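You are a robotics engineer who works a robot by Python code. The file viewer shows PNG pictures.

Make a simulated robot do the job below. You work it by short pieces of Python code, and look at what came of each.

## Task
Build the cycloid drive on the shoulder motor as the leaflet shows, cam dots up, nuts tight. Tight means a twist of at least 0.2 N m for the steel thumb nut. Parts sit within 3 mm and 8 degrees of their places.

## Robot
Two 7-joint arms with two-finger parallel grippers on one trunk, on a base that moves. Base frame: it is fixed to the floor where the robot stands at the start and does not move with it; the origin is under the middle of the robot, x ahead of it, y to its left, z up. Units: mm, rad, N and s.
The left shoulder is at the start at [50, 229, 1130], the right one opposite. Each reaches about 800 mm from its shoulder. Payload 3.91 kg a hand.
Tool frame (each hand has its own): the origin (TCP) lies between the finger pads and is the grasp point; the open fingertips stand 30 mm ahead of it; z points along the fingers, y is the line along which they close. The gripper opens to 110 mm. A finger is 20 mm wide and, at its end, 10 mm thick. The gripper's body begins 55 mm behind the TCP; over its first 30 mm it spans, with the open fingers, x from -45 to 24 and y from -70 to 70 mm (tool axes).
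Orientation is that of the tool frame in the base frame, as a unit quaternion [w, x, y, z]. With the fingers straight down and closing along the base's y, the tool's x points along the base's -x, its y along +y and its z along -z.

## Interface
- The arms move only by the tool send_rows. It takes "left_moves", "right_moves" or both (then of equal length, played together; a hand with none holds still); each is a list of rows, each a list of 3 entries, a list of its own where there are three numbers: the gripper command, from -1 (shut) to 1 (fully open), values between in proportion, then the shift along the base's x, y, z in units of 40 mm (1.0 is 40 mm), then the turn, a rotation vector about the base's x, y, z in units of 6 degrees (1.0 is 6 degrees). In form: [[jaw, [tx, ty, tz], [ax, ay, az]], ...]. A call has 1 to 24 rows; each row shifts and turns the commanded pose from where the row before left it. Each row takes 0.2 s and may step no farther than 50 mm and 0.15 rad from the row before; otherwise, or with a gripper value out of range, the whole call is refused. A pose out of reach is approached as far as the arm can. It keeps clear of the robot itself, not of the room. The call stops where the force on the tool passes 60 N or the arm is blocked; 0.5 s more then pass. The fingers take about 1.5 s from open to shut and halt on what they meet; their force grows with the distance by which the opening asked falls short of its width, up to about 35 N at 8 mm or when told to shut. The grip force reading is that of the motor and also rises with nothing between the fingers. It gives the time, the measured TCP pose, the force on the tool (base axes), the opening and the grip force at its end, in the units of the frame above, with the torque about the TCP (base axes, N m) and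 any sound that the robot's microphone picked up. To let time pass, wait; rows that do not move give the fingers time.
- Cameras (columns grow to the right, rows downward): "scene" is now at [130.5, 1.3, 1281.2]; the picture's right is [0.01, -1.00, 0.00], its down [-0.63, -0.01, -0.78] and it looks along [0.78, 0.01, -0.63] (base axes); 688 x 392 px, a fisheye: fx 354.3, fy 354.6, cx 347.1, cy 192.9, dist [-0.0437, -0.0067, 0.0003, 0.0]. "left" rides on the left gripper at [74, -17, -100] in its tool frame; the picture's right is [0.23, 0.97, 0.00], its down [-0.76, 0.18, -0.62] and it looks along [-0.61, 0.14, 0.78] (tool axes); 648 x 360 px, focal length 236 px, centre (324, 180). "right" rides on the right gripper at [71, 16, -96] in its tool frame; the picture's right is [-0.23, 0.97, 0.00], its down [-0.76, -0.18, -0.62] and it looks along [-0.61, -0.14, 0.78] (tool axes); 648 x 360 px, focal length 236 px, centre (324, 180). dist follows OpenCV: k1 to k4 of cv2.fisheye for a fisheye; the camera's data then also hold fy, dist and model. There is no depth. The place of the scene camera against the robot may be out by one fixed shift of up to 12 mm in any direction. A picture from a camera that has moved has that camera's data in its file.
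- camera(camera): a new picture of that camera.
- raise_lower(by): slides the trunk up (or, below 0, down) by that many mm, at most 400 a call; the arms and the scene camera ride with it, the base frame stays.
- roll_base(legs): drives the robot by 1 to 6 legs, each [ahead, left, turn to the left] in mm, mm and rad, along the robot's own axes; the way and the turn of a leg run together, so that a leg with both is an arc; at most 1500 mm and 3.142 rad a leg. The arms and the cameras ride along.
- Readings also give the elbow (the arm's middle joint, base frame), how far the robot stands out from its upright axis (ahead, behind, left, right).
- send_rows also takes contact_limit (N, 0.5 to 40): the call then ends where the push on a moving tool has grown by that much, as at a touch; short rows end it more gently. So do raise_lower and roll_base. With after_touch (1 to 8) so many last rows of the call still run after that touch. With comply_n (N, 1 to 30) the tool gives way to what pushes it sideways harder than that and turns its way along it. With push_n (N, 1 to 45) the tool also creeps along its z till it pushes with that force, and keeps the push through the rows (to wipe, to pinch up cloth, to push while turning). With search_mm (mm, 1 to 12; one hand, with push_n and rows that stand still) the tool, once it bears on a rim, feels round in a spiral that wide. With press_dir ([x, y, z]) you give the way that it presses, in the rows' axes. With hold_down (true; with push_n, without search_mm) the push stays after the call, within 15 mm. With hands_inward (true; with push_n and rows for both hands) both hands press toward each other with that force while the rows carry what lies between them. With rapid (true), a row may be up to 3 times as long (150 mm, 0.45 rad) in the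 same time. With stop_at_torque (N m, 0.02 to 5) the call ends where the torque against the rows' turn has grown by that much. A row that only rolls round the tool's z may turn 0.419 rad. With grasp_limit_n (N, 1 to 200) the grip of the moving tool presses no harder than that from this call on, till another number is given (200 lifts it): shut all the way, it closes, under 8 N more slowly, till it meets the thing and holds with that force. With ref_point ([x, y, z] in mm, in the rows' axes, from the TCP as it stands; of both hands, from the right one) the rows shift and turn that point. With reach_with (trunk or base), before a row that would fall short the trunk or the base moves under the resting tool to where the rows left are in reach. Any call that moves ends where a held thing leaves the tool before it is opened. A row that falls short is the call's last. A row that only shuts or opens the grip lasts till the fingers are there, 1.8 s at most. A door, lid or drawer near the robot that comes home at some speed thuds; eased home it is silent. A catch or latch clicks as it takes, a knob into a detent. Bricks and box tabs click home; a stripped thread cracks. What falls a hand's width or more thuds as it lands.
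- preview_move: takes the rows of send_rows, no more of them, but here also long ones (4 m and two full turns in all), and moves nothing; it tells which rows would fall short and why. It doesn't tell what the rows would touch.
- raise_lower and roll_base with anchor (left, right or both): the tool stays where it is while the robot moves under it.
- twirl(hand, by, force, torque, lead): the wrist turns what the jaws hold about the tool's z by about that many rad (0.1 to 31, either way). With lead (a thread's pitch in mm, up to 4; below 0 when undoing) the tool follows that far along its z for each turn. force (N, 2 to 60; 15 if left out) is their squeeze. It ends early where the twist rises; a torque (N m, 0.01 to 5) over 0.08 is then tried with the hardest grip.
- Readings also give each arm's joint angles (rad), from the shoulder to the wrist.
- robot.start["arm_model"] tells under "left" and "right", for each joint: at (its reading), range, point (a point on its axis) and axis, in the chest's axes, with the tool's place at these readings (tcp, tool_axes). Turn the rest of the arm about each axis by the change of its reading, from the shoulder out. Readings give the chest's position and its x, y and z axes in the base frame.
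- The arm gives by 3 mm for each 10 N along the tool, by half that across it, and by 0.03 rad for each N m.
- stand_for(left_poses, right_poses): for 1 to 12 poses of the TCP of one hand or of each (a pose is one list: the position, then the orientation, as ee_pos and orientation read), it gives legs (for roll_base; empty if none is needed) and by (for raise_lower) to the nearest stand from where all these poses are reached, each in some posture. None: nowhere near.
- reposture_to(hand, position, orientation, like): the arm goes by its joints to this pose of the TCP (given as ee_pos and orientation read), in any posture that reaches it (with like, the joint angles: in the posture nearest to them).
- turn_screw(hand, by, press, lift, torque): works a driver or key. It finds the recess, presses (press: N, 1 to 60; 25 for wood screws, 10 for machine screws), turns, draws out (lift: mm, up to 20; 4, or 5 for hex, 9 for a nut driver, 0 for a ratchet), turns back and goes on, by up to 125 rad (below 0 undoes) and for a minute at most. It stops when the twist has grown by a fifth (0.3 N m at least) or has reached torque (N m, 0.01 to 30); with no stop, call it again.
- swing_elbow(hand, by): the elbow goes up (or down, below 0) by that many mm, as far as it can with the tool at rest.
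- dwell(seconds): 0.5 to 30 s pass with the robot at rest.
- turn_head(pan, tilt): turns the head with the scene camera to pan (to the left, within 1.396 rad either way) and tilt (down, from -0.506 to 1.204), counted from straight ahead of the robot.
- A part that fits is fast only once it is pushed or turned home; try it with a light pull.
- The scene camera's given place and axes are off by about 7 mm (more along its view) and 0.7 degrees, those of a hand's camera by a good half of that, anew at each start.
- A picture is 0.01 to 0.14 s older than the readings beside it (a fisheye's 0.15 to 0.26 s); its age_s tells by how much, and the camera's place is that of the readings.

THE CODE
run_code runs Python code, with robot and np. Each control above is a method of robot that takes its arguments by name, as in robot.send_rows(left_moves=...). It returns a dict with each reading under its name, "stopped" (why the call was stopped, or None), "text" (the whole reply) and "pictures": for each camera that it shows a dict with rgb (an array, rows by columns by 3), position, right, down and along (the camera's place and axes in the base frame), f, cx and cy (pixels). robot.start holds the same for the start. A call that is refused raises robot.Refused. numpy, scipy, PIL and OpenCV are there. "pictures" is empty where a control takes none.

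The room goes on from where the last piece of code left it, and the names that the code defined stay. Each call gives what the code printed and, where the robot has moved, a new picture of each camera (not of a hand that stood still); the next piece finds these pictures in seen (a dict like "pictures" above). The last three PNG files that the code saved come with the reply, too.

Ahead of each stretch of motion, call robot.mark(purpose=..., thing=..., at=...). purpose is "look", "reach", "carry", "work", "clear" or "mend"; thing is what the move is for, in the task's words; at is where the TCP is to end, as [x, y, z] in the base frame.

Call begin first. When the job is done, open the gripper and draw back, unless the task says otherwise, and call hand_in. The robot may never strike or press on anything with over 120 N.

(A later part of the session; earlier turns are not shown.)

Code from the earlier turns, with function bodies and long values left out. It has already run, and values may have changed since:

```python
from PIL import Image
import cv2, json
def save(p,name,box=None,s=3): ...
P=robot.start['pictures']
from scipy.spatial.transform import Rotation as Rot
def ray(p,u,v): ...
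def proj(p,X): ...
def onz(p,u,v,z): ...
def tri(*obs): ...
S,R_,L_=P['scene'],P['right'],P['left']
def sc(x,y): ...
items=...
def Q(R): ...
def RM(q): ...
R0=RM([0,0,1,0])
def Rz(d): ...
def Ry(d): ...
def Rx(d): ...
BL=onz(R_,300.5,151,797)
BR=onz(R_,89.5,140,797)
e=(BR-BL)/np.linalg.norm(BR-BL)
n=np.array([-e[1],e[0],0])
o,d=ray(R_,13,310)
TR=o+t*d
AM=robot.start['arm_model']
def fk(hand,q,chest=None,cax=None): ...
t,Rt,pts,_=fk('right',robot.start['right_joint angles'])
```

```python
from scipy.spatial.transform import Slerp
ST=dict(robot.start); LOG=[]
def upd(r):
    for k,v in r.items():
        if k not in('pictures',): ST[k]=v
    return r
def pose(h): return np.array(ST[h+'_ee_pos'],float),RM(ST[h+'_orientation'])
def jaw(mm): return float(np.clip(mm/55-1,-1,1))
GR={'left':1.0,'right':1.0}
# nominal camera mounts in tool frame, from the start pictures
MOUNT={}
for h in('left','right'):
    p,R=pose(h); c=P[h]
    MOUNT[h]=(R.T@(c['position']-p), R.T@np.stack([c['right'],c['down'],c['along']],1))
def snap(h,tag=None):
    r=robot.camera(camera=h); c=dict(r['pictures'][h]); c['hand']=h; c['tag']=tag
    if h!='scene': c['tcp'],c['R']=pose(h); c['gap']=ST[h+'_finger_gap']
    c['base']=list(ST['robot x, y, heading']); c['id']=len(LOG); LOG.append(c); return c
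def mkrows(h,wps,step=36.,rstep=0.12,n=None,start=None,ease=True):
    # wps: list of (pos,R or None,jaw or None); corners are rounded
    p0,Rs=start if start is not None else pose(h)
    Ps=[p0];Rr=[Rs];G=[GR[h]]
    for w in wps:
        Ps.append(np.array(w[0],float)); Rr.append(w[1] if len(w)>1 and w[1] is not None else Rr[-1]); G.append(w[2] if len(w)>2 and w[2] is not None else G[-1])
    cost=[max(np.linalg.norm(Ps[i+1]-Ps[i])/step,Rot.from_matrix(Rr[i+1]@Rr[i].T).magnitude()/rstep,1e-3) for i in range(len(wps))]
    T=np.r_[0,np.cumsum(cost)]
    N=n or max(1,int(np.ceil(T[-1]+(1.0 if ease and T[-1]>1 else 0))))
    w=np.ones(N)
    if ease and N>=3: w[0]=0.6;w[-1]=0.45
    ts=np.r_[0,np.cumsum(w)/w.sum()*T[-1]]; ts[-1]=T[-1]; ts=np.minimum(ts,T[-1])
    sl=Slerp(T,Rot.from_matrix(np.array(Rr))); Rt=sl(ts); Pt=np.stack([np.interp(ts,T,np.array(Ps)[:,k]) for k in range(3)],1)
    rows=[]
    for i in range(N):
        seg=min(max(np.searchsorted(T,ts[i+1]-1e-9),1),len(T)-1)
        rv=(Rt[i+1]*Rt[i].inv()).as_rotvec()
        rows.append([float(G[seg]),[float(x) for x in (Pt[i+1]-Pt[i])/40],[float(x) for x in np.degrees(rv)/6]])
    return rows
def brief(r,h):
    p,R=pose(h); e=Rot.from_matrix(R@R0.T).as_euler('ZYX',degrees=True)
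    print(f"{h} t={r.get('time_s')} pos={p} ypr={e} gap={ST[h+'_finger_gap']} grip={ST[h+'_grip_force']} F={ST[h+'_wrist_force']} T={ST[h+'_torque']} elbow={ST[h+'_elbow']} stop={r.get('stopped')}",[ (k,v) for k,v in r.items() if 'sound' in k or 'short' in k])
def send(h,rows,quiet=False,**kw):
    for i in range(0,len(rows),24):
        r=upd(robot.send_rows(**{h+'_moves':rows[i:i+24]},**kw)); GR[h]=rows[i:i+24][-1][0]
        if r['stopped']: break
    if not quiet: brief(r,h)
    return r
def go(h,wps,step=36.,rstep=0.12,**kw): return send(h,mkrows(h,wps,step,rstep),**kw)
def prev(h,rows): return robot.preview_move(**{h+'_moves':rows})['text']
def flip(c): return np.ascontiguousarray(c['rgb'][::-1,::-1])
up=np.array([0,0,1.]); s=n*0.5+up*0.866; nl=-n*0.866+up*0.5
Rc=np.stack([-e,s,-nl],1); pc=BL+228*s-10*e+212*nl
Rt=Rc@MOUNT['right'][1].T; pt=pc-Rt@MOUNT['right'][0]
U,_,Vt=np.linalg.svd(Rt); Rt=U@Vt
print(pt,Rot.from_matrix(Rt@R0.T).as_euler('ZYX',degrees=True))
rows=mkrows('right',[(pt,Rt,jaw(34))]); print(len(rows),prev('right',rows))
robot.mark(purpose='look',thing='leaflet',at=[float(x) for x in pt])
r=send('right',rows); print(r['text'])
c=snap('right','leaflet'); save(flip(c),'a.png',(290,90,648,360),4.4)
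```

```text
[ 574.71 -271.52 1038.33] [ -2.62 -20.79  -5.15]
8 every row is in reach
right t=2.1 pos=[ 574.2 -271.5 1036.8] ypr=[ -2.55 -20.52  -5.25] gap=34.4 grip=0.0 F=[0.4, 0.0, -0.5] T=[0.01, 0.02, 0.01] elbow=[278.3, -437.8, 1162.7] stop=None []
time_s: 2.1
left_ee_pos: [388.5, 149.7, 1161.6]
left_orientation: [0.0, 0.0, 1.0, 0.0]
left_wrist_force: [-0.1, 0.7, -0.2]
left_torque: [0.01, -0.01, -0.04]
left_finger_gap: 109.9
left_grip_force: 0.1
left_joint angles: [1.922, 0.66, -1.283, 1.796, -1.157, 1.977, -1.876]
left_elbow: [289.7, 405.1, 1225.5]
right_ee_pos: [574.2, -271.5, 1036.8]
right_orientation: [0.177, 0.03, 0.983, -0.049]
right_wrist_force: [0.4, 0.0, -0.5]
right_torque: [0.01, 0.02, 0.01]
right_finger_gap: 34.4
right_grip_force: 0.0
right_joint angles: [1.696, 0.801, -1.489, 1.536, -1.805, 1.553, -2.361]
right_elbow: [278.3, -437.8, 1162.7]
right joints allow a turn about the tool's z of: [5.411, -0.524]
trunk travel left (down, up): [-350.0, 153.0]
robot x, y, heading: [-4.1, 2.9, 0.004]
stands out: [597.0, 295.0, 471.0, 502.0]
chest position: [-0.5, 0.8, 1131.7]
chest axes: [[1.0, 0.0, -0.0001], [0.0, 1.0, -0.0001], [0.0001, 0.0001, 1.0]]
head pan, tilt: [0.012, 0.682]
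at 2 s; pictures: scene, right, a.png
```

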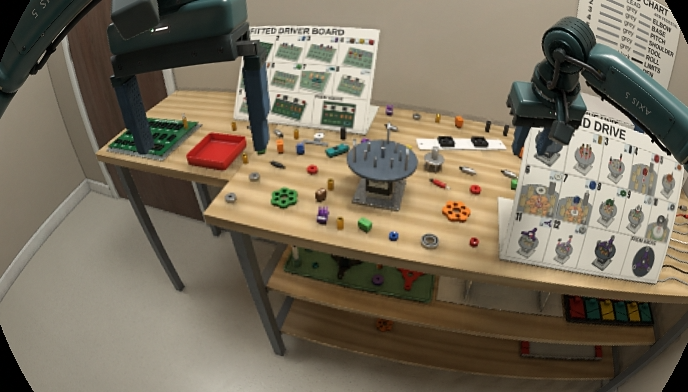

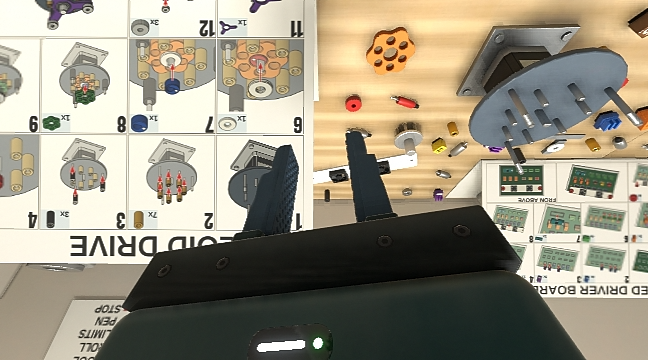

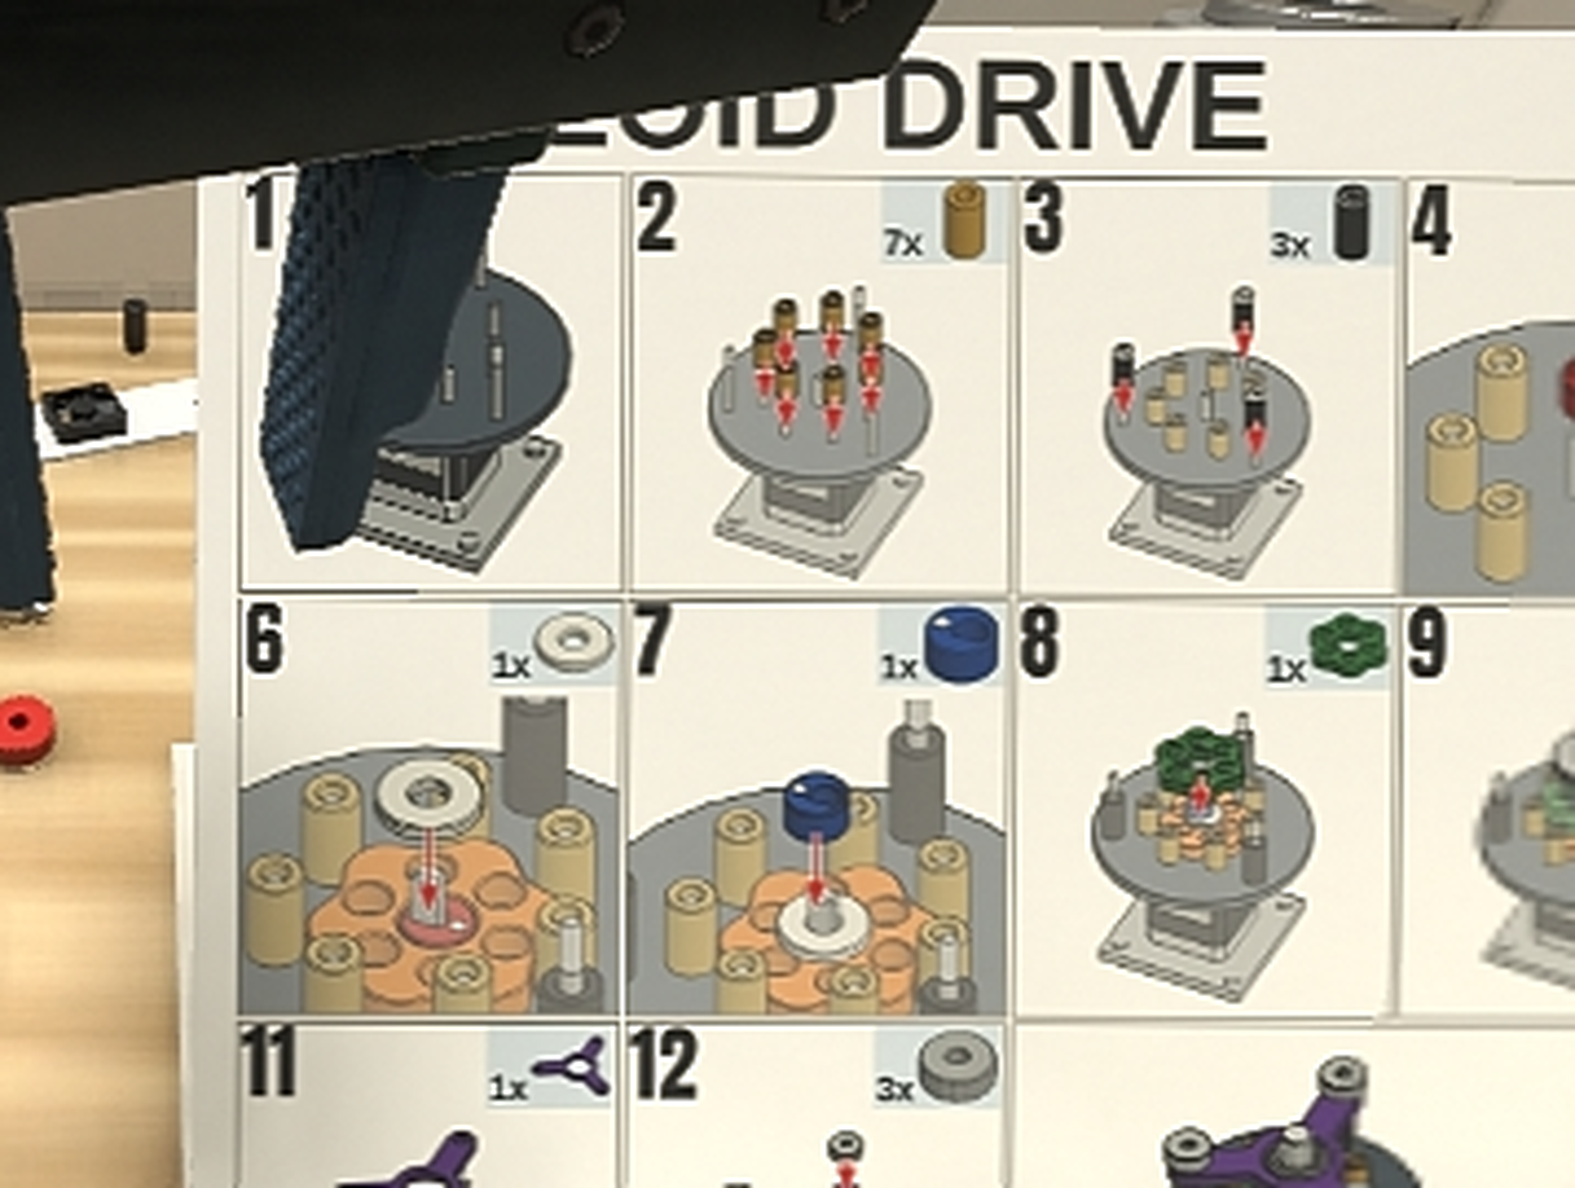

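```python
LF=c
S1=snap('scene','s1')
save(flip(LF),'a.png',(0,140,340,360),4.6)
save(flip(LF),'b.png',(340,215,520,335),8.5)
save(S1,'c.png',(370,90,550,210),8)
```

```text
at 2 s; pictures: a.png, b.png, c.png
```

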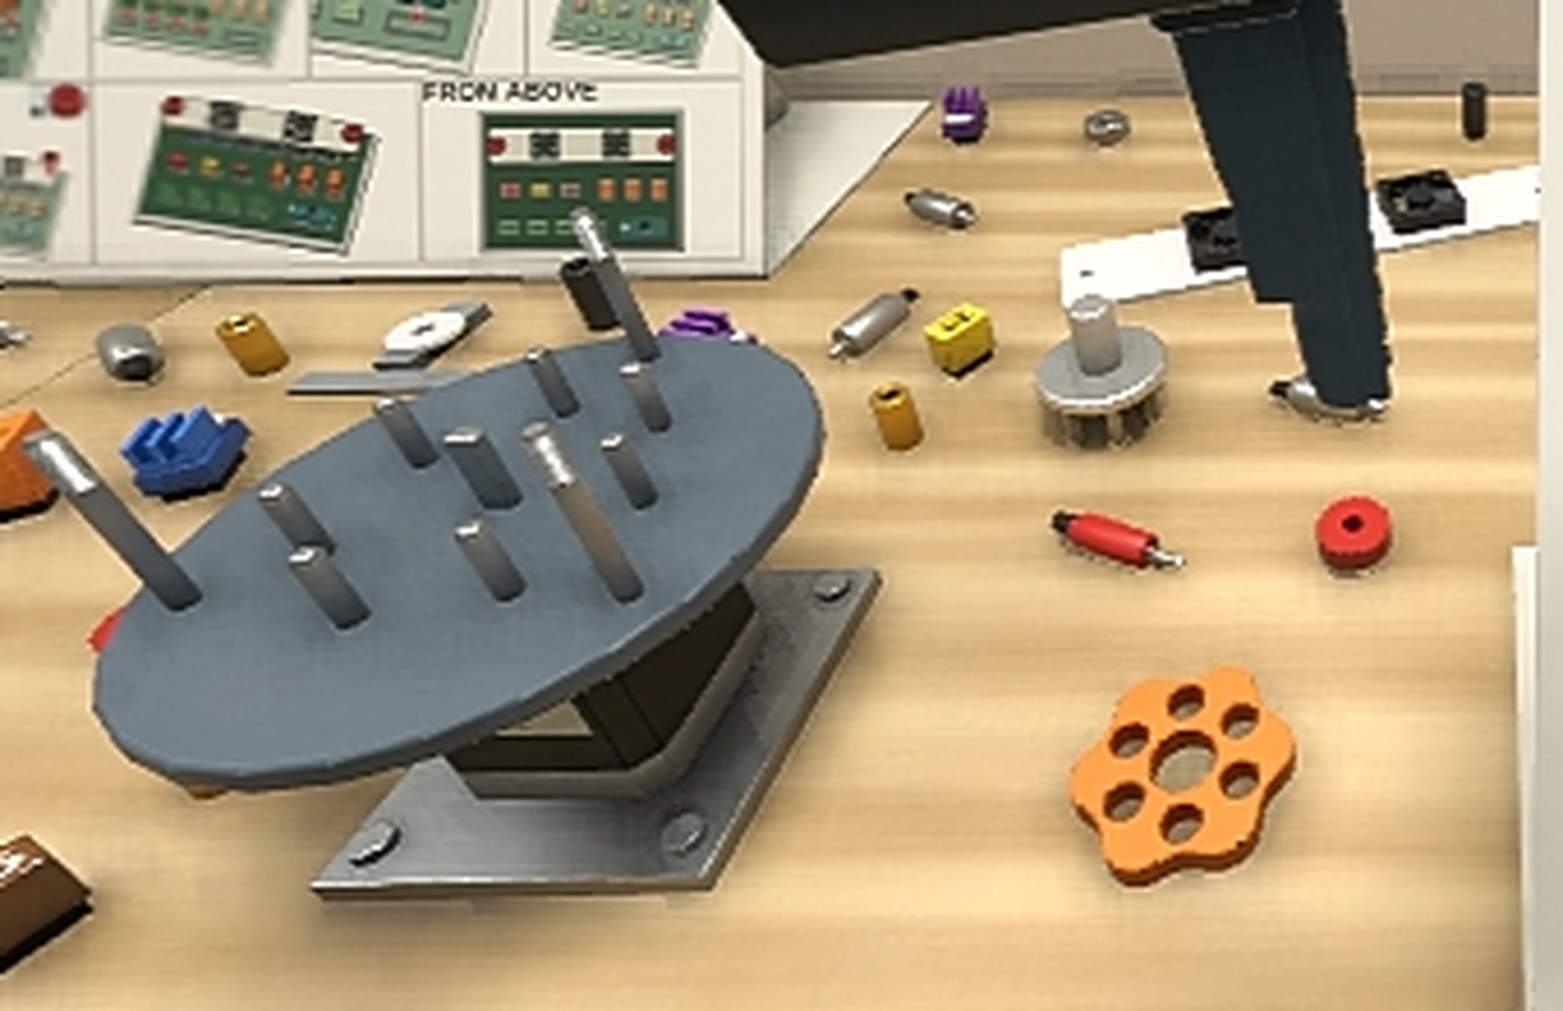

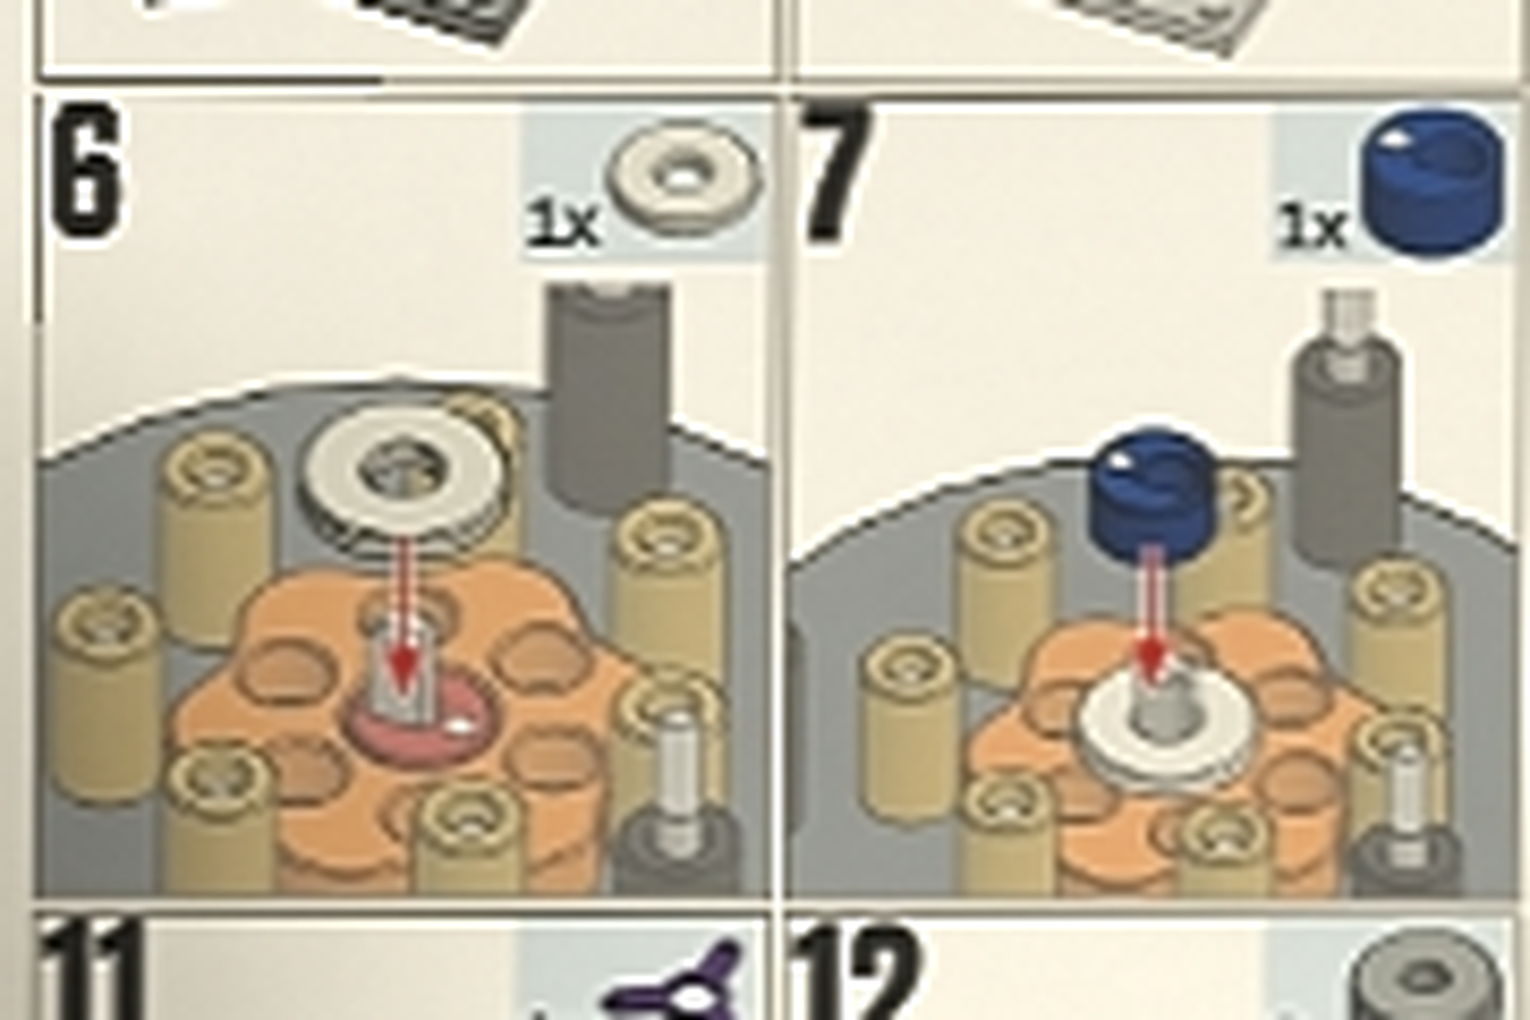

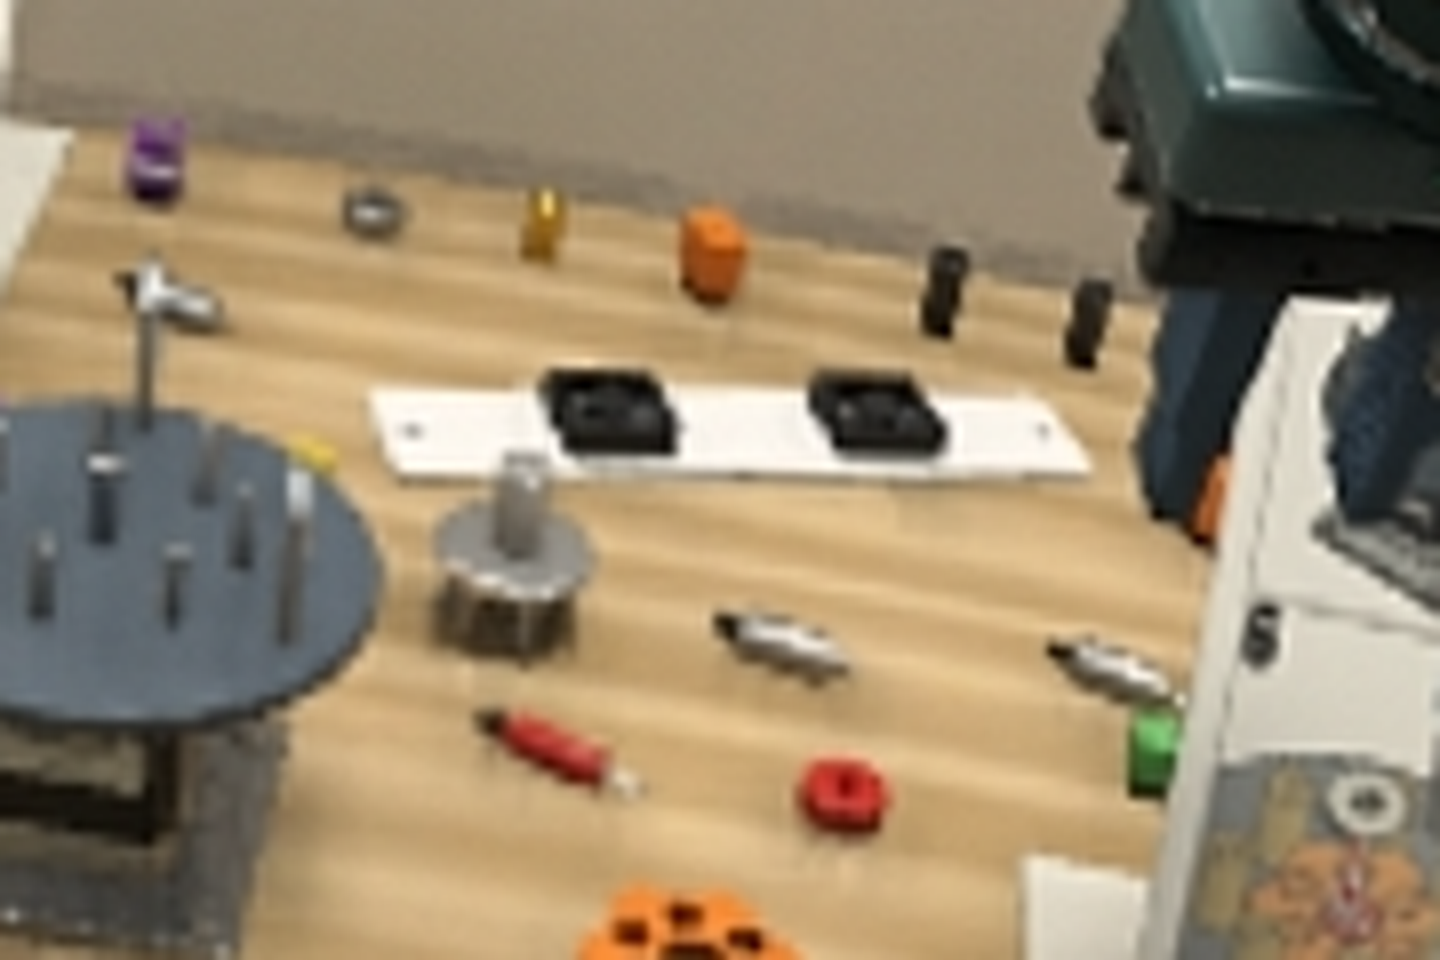

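```python
import time
from scipy.optimize import least_squares
TH=np.radians(-14.7); UN=np.array([np.cos(TH),np.sin(TH),0]); VN=np.array([-np.sin(TH),np.cos(TH),0])
def uv(p): return np.array([p[0]*UN[0]+p[1]*UN[1],p[0]*VN[0]+p[1]*VN[1]])
def xy(u,v,z=0): return u*UN+v*VN+np.array([0,0,z])
def fl(x,y,box,s): return 647-(box[0]+(x+.5)/s-.5),359-(box[1]+(y+.5)/s-.5)
lf=lambda x,y: fl(x,y,(0,140),4.6)
pairs={'studL':((182,598),(740,368)),'studR':((625,592),(970,405)),'studB':((648,353),(890,282)),'shaft':((505,497),(868,347)),'p1':((348,618),(832,390)),'p2':((508,590),(906,392)),'p3':((643,501),(945,362)),'p4':((657,424),(926,325)),'p6':((423,460),(803,320)),'p7':((318,545),(789,355)),
 'tstudL':((42,440),(741,268)),'tstudR':((535,432),(979,310)),'tstudB':((581,215),(893,197)),'tshaft':((465,436),(868,305)),'tp1':((305,555),(835,346)),'tp2':((470,528),(909,348)),'tp3':((614,440),(948,319)),
 'baseFL':((312,886),(730,548)),'baseFR':((712,878),(942,585)),'baseBR':((880,568),(972,452)),'carrierTop':((1090,305),(1104,305)),'nut3':((1107,122),(1020,160)),'rollerE':((238,322),(478,225)),'washer':((425,330),(580,248))}
for k,(a,b) in pairs.items(): 
    X,er=tri((LF,*lf(*a)),(S,*sc(*b))); print(k,X,er,uv(X))
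print('g',uv(onz(LF,*lf(902,440),795)),'sp',uv(onz(LF,*lf(1474,135),795)),'sp3',uv(onz(S1,370+1082/8,90+362/8,795)),uv(onz(S1,370+938/8,90+332/8,795)))
print('cover tip',uv(onz(L_,*fl(1520,368,(250,100),4),805)),'pedestal corner',uv(onz(L_,*fl(1458,290,(250,100),4),795)))
for j4 in (0.035,0.2,0.4,0.6,0.8):
    q=list(AM['right']['at']);q[3]=j4; t,Rt,pts,_=fk('right',q); print(j4,np.linalg.norm(pts[5]-pts[1]))
```

```text
studL [716.16  -4.09 892.16] [5.0, 5.0] [693.75 177.78]
studR [ 686.45 -102.    894.95] [5.3, 5.3] [689.86  75.53]
studB [782.82 -76.11 895.88] [3.5, 3.5] [776.51 125.02]
shaft [729.47 -61.55 894.48] [4.3, 4.3] [721.21 125.58]
p1 [698.77 -43.63 892.69] [4.9, 4.9] [686.97 135.12]
p2 [696.01 -75.42 894.1 ] [4.9, 4.9] [692.37 103.67]
p3 [718.16 -95.06 894.59] [4.3, 4.3] [718.78  90.3 ]
p4 [746.98 -89.54 895.65] [4.3, 4.3] [745.25 102.95]
p6 [753.   -33.45 893.01] [3.9, 3.9] [736.84 158.73]
p7 [724.24 -25.92 893.76] [4.9, 4.9] [707.11 158.71]
tstudL [716.54  -4.5  941.61] [3.7, 3.7] [694.23 177.47]
tstudR [ 686.93 -102.04  942.65] [5.3, 5.3] [690.34  75.62]
tstudB [784.07 -75.29 941.97] [4.2, 4.2] [777.52 126.13]
tshaft [730.45 -60.72 915.15] [3.5, 3.5] [721.95 126.62]
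tp1 [699.56 -44.38 913.53] [3.6, 3.6] [687.92 134.59]
tp2 [696.75 -75.69 914.91] [3.6, 3.6] [693.15 103.6 ]
tp3 [719.51 -95.16 915.07] [3.2, 3.2] [720.11  90.54]
baseFL [698.15   0.77 805.03] [6.4, 6.4] [675.1 177.9]
baseFR [672.6  -95.41 804.67] [6.0, 6.0] [674.79  78.39]
baseBR [ 762.87 -120.36  811.01] [4.3, 4.3] [768.44  77.17]
carrierTop [ 819.64 -192.85  862.85] [3.0, 3.0] [841.75  21.45]
nut3 [1058.86 -189.93  822.89] [0.1, 0.1] [1072.4    84.98]
rollerE [962.76 150.36 825.03] [1.7, 1.7] [893.09 389.74]
washer [956.43  88.89 812.11] [1.7, 1.7] [902.57 328.68]
g [850.46 111.18] sp [1103.55 -122.03] sp3 [1101.35 -198.23] [1102.74 -139.09]
cover tip [ 898.21 -282.21] pedestal corner [ 971.24 -272.83]
0.035 610.5701024980397
0.2 610.9118328533307
0.4 605.7580841656319
0.6 594.553497397386
0.8 577.4101235058101
at 2 s; pictures: none, as the robot has not moved
```

```python
def leg_to(u,v,hdeg):
    x,y,th=ST['robot x, y, heading']; d=xy(u,v)[:2]-np.array([x,y]); dth=TH+np.radians(hdeg)-th
    c_,s_=np.cos(th),np.sin(th); db=np.array([c_*d[0]+s_*d[1],-s_*d[0]+c_*d[1]])
    if abs(dth)>1e-4:
        V=np.array([[np.sin(dth),-(1-np.cos(dth))],[1-np.cos(dth),np.sin(dth)]])/dth; db=np.linalg.solve(V,db)
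    return [float(db[0]),float(db[1]),float(dth)]
robot.mark(purpose='clear',thing='leaflet',at=[400,-235,1120])
go('right',[((400,-235,1120),None,None)])
leg=leg_to(295,230,-25); print(leg, xy(295,230))
robot.mark(purpose='reach',thing='brass rollers',at=[float(x) for x in xy(710,202,1161)])
r=upd(robot.roll_base(legs=[leg])); print(r['text'])
r=upd(robot.turn_head(pan=0.40,tilt=0.80))
print(uv(ST['robot x, y, heading']))
S2=snap('scene','A'); L2=snap('left','A'); R2=snap('right','A')
save(S2,'a.png',None,2.3); save(flip(L2),'b.png',(0,100,648,360),2.4); save(flip(R2),'c.png',(0,100,648,360),2.4)
```

```text
right t=3.9 pos=[ 400.1 -235.3 1120.7] ypr=[ -2.43 -20.99  -5.15] gap=34.4 grip=0.1 F=[0.2, -1.0, 0.0] T=[-0.02, 0.01, -0.06] elbow=[227.4, -479.1, 1193.6] stop=None []
[284.22935821125975, 258.86642557648446, -0.6968957130417488] [343.71 147.61   0.  ]
time_s: 6.9
left_ee_pos: [743.6, 7.5, 1160.8]
left_orientation: [0.0, 0.341, 0.94, 0.0]
left_wrist_force: [-0.4, 0.0, -0.9]
left_torque: [0.0, -0.02, 0.03]
left_finger_gap: 109.9
left_grip_force: 0.1
left_joint angles: [1.922, 0.66, -1.283, 1.796, -1.157, 1.976, -1.876]
left_elbow: [828.5, 267.7, 1224.2]
right_ee_pos: [504.6, -295.8, 1121.1]
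right_orientation: [0.153, 0.363, 0.913, -0.106]
right_wrist_force: [-0.7, -0.4, -0.3]
right_torque: [-0.02, 0.03, 0.0]
right_finger_gap: 34.4
right_grip_force: 0.0
right_joint angles: [1.902, 0.988, -1.342, 2.135, -1.517, 1.848, -1.957]
right_elbow: [216.1, -368.7, 1198.1]
trunk travel left (down, up): [-352.0, 151.0]
robot x, y, heading: [348.5, 140.7, -0.693]
stands out: [434.0, 295.0, 471.0, 541.0]
chest position: [348.8, 142.3, 1132.1]
chest axes: [[0.7666, -0.6421, 0.0004], [0.6421, 0.7666, 0.0001], [-0.0004, 0.0002, 1.0]]
head pan, tilt: [0.012, 0.682]
[301.75 224.73]
at 8 s; pictures: scene, right, left, a.png, b.png, c.png
```

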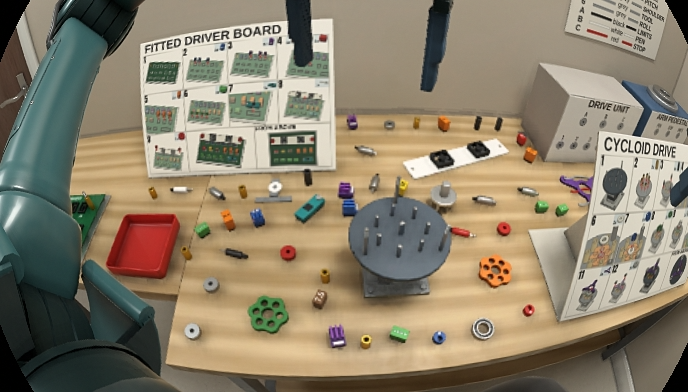

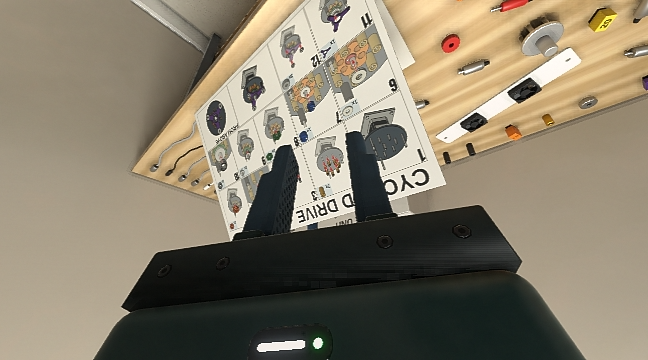

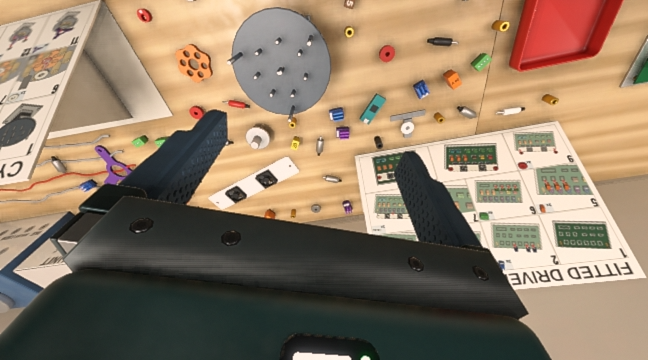

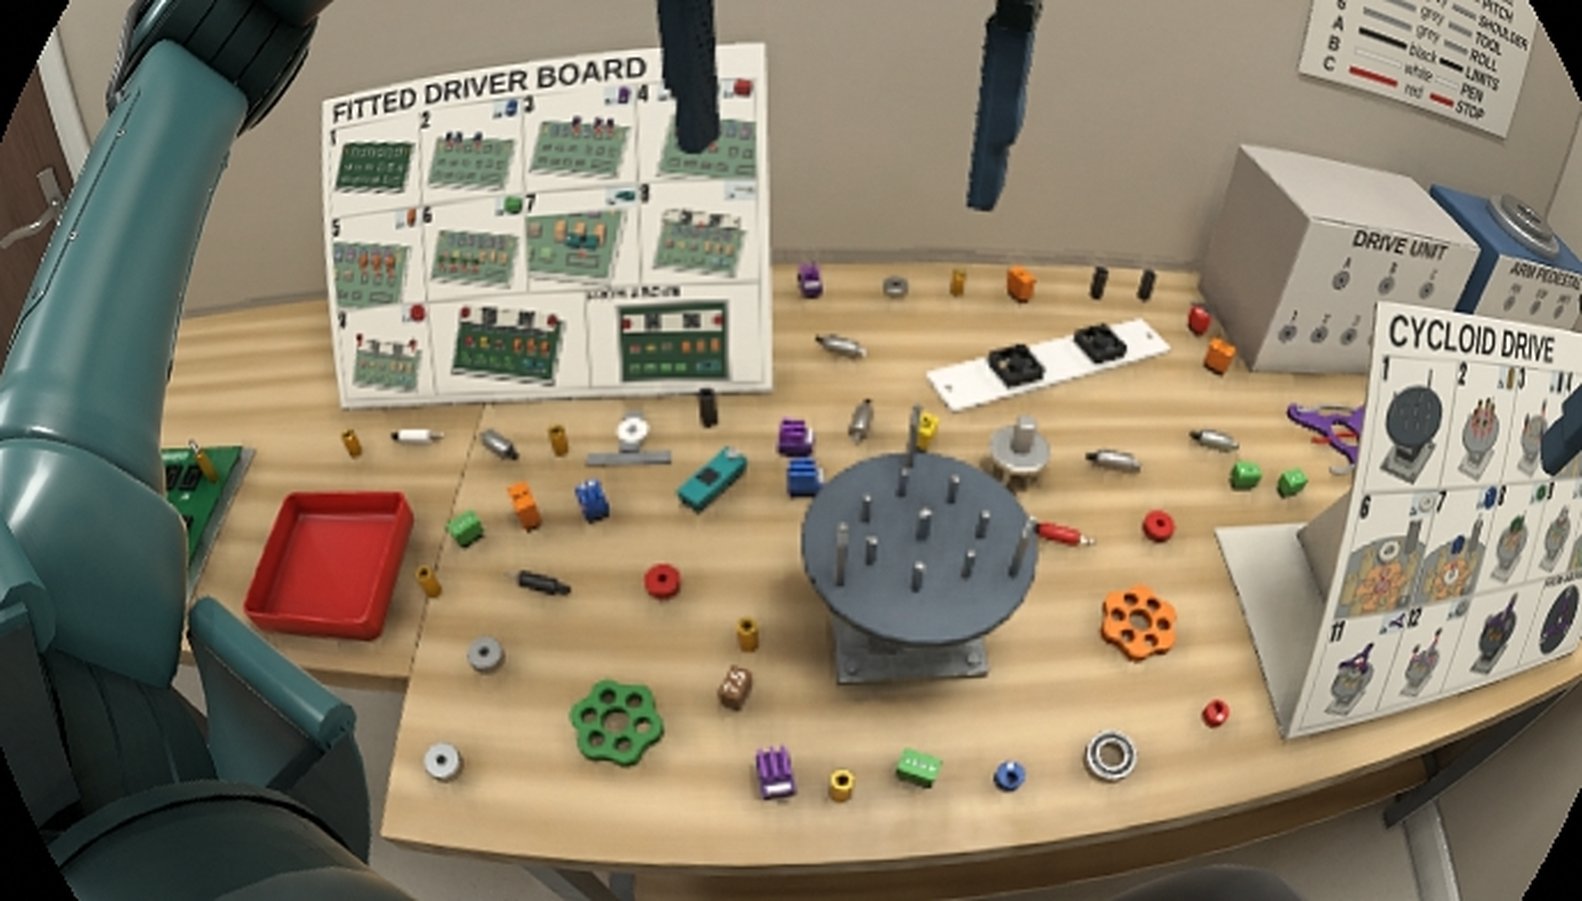

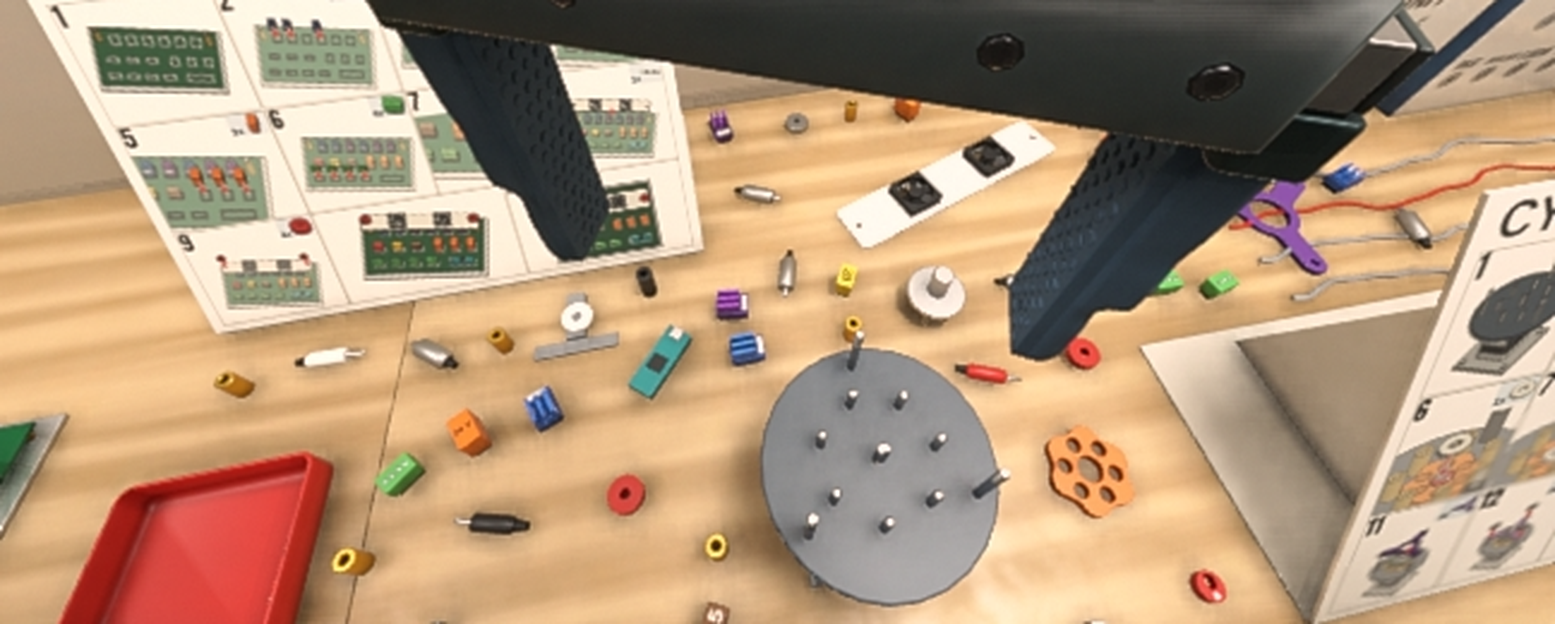

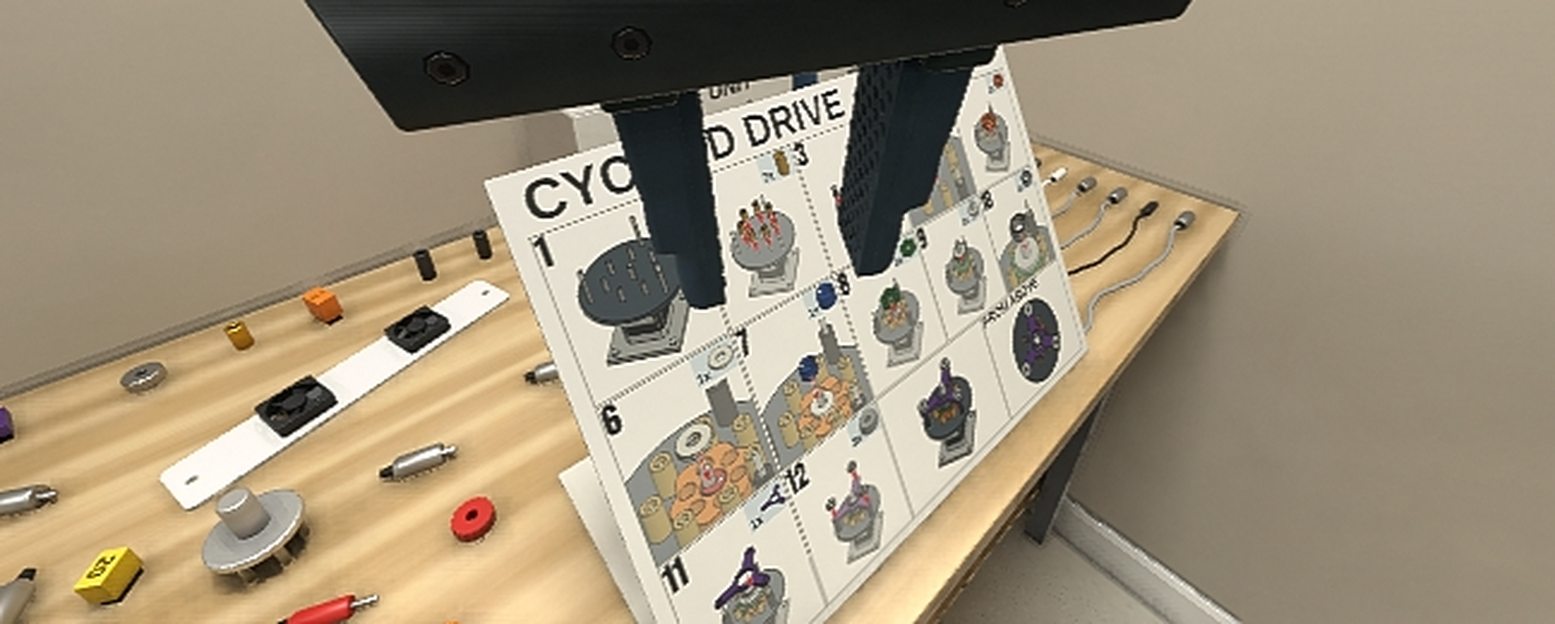

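```python
def zoom(c,u,v,w,h=None,s=8,name=None,fl_=None,marks=None,grid=10,gamma=1.0,lines=None):
    # crop in raw pixel coords with labelled ticks; hand cameras are shown turned 180 deg
    h=h or w; 
    if fl_ is None: fl_=c.get('model')!='fisheye'
    sg=-1 if fl_ else 1
    W,H=int(w*s),int(h*s)
    M=np.array([[sg/s,0,u-sg*(W/2)/s],[0,sg/s,v-sg*(H/2)/s]])
    src=c['rgb']
    if gamma!=1: src=(255*(src/255.)**gamma).astype(np.uint8)
    im=cv2.warpAffine(np.ascontiguousarray(src),M,(W,H),flags=cv2.INTER_CUBIC|cv2.WARP_INVERSE_MAP)
    tx=lambda a,b:((a-u)*sg*s+W/2,(b-v)*sg*s+H/2)
    if grid:
        for a in range(int(np.ceil((u-w/2)/grid))*grid,int(u+w/2)+1,grid):
            x=int(round(tx(a,0)[0])); cv2.line(im,(x,0),(x,8),(0,255,255),1); cv2.putText(im,str(a),(x-12,20),0,0.4,(0,255,255),1,cv2.LINE_AA)
        for b in range(int(np.ceil((v-h/2)/grid))*grid,int(v+h/2)+1,grid):
            y=int(round(tx(0,b)[1])); cv2.line(im,(0,y),(8,y),(0,255,255),1); cv2.putText(im,str(b),(10,y+4),0,0.4,(0,255,255),1,cv2.LINE_AA)
    for m in (marks if marks is not None else []):
        x,y=tx(*m[:2]); cv2.drawMarker(im,(int(round(x)),int(round(y))),(255,0,255),cv2.MARKER_CROSS,9,1)
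    for ln in (lines or []):
        col=(0,255,0)
        if isinstance(ln,tuple): ln,col=ln
        pts=np.array([tx(*q) for q in ln]); cv2.polylines(im,[np.round(pts*16).astype(np.int32)],False,col,1,cv2.LINE_AA,4)
    if name: Image.fromarray(im).save(name)
    zoom.inv=lambda x,y:(u+sg*(x-W/2)/s,v+sg*(y-H/2)/s)
    return im
def zinv(u,v,w,h,s,sg=-1): return lambda x,y:(u+sg*(x-int(w*s)/2)/s,v+sg*(y-int(h*s)/2)/s)
zoom(L2,310,170,400,160,4,'a.png',gamma=0.55,grid=20)
zoom(L2,290,70,200,140,8,'b.png')
zoom(S2,400,240,200,140,8,'c.png')
```

```text
at 8 s; pictures: a.png, b.png, c.png
```

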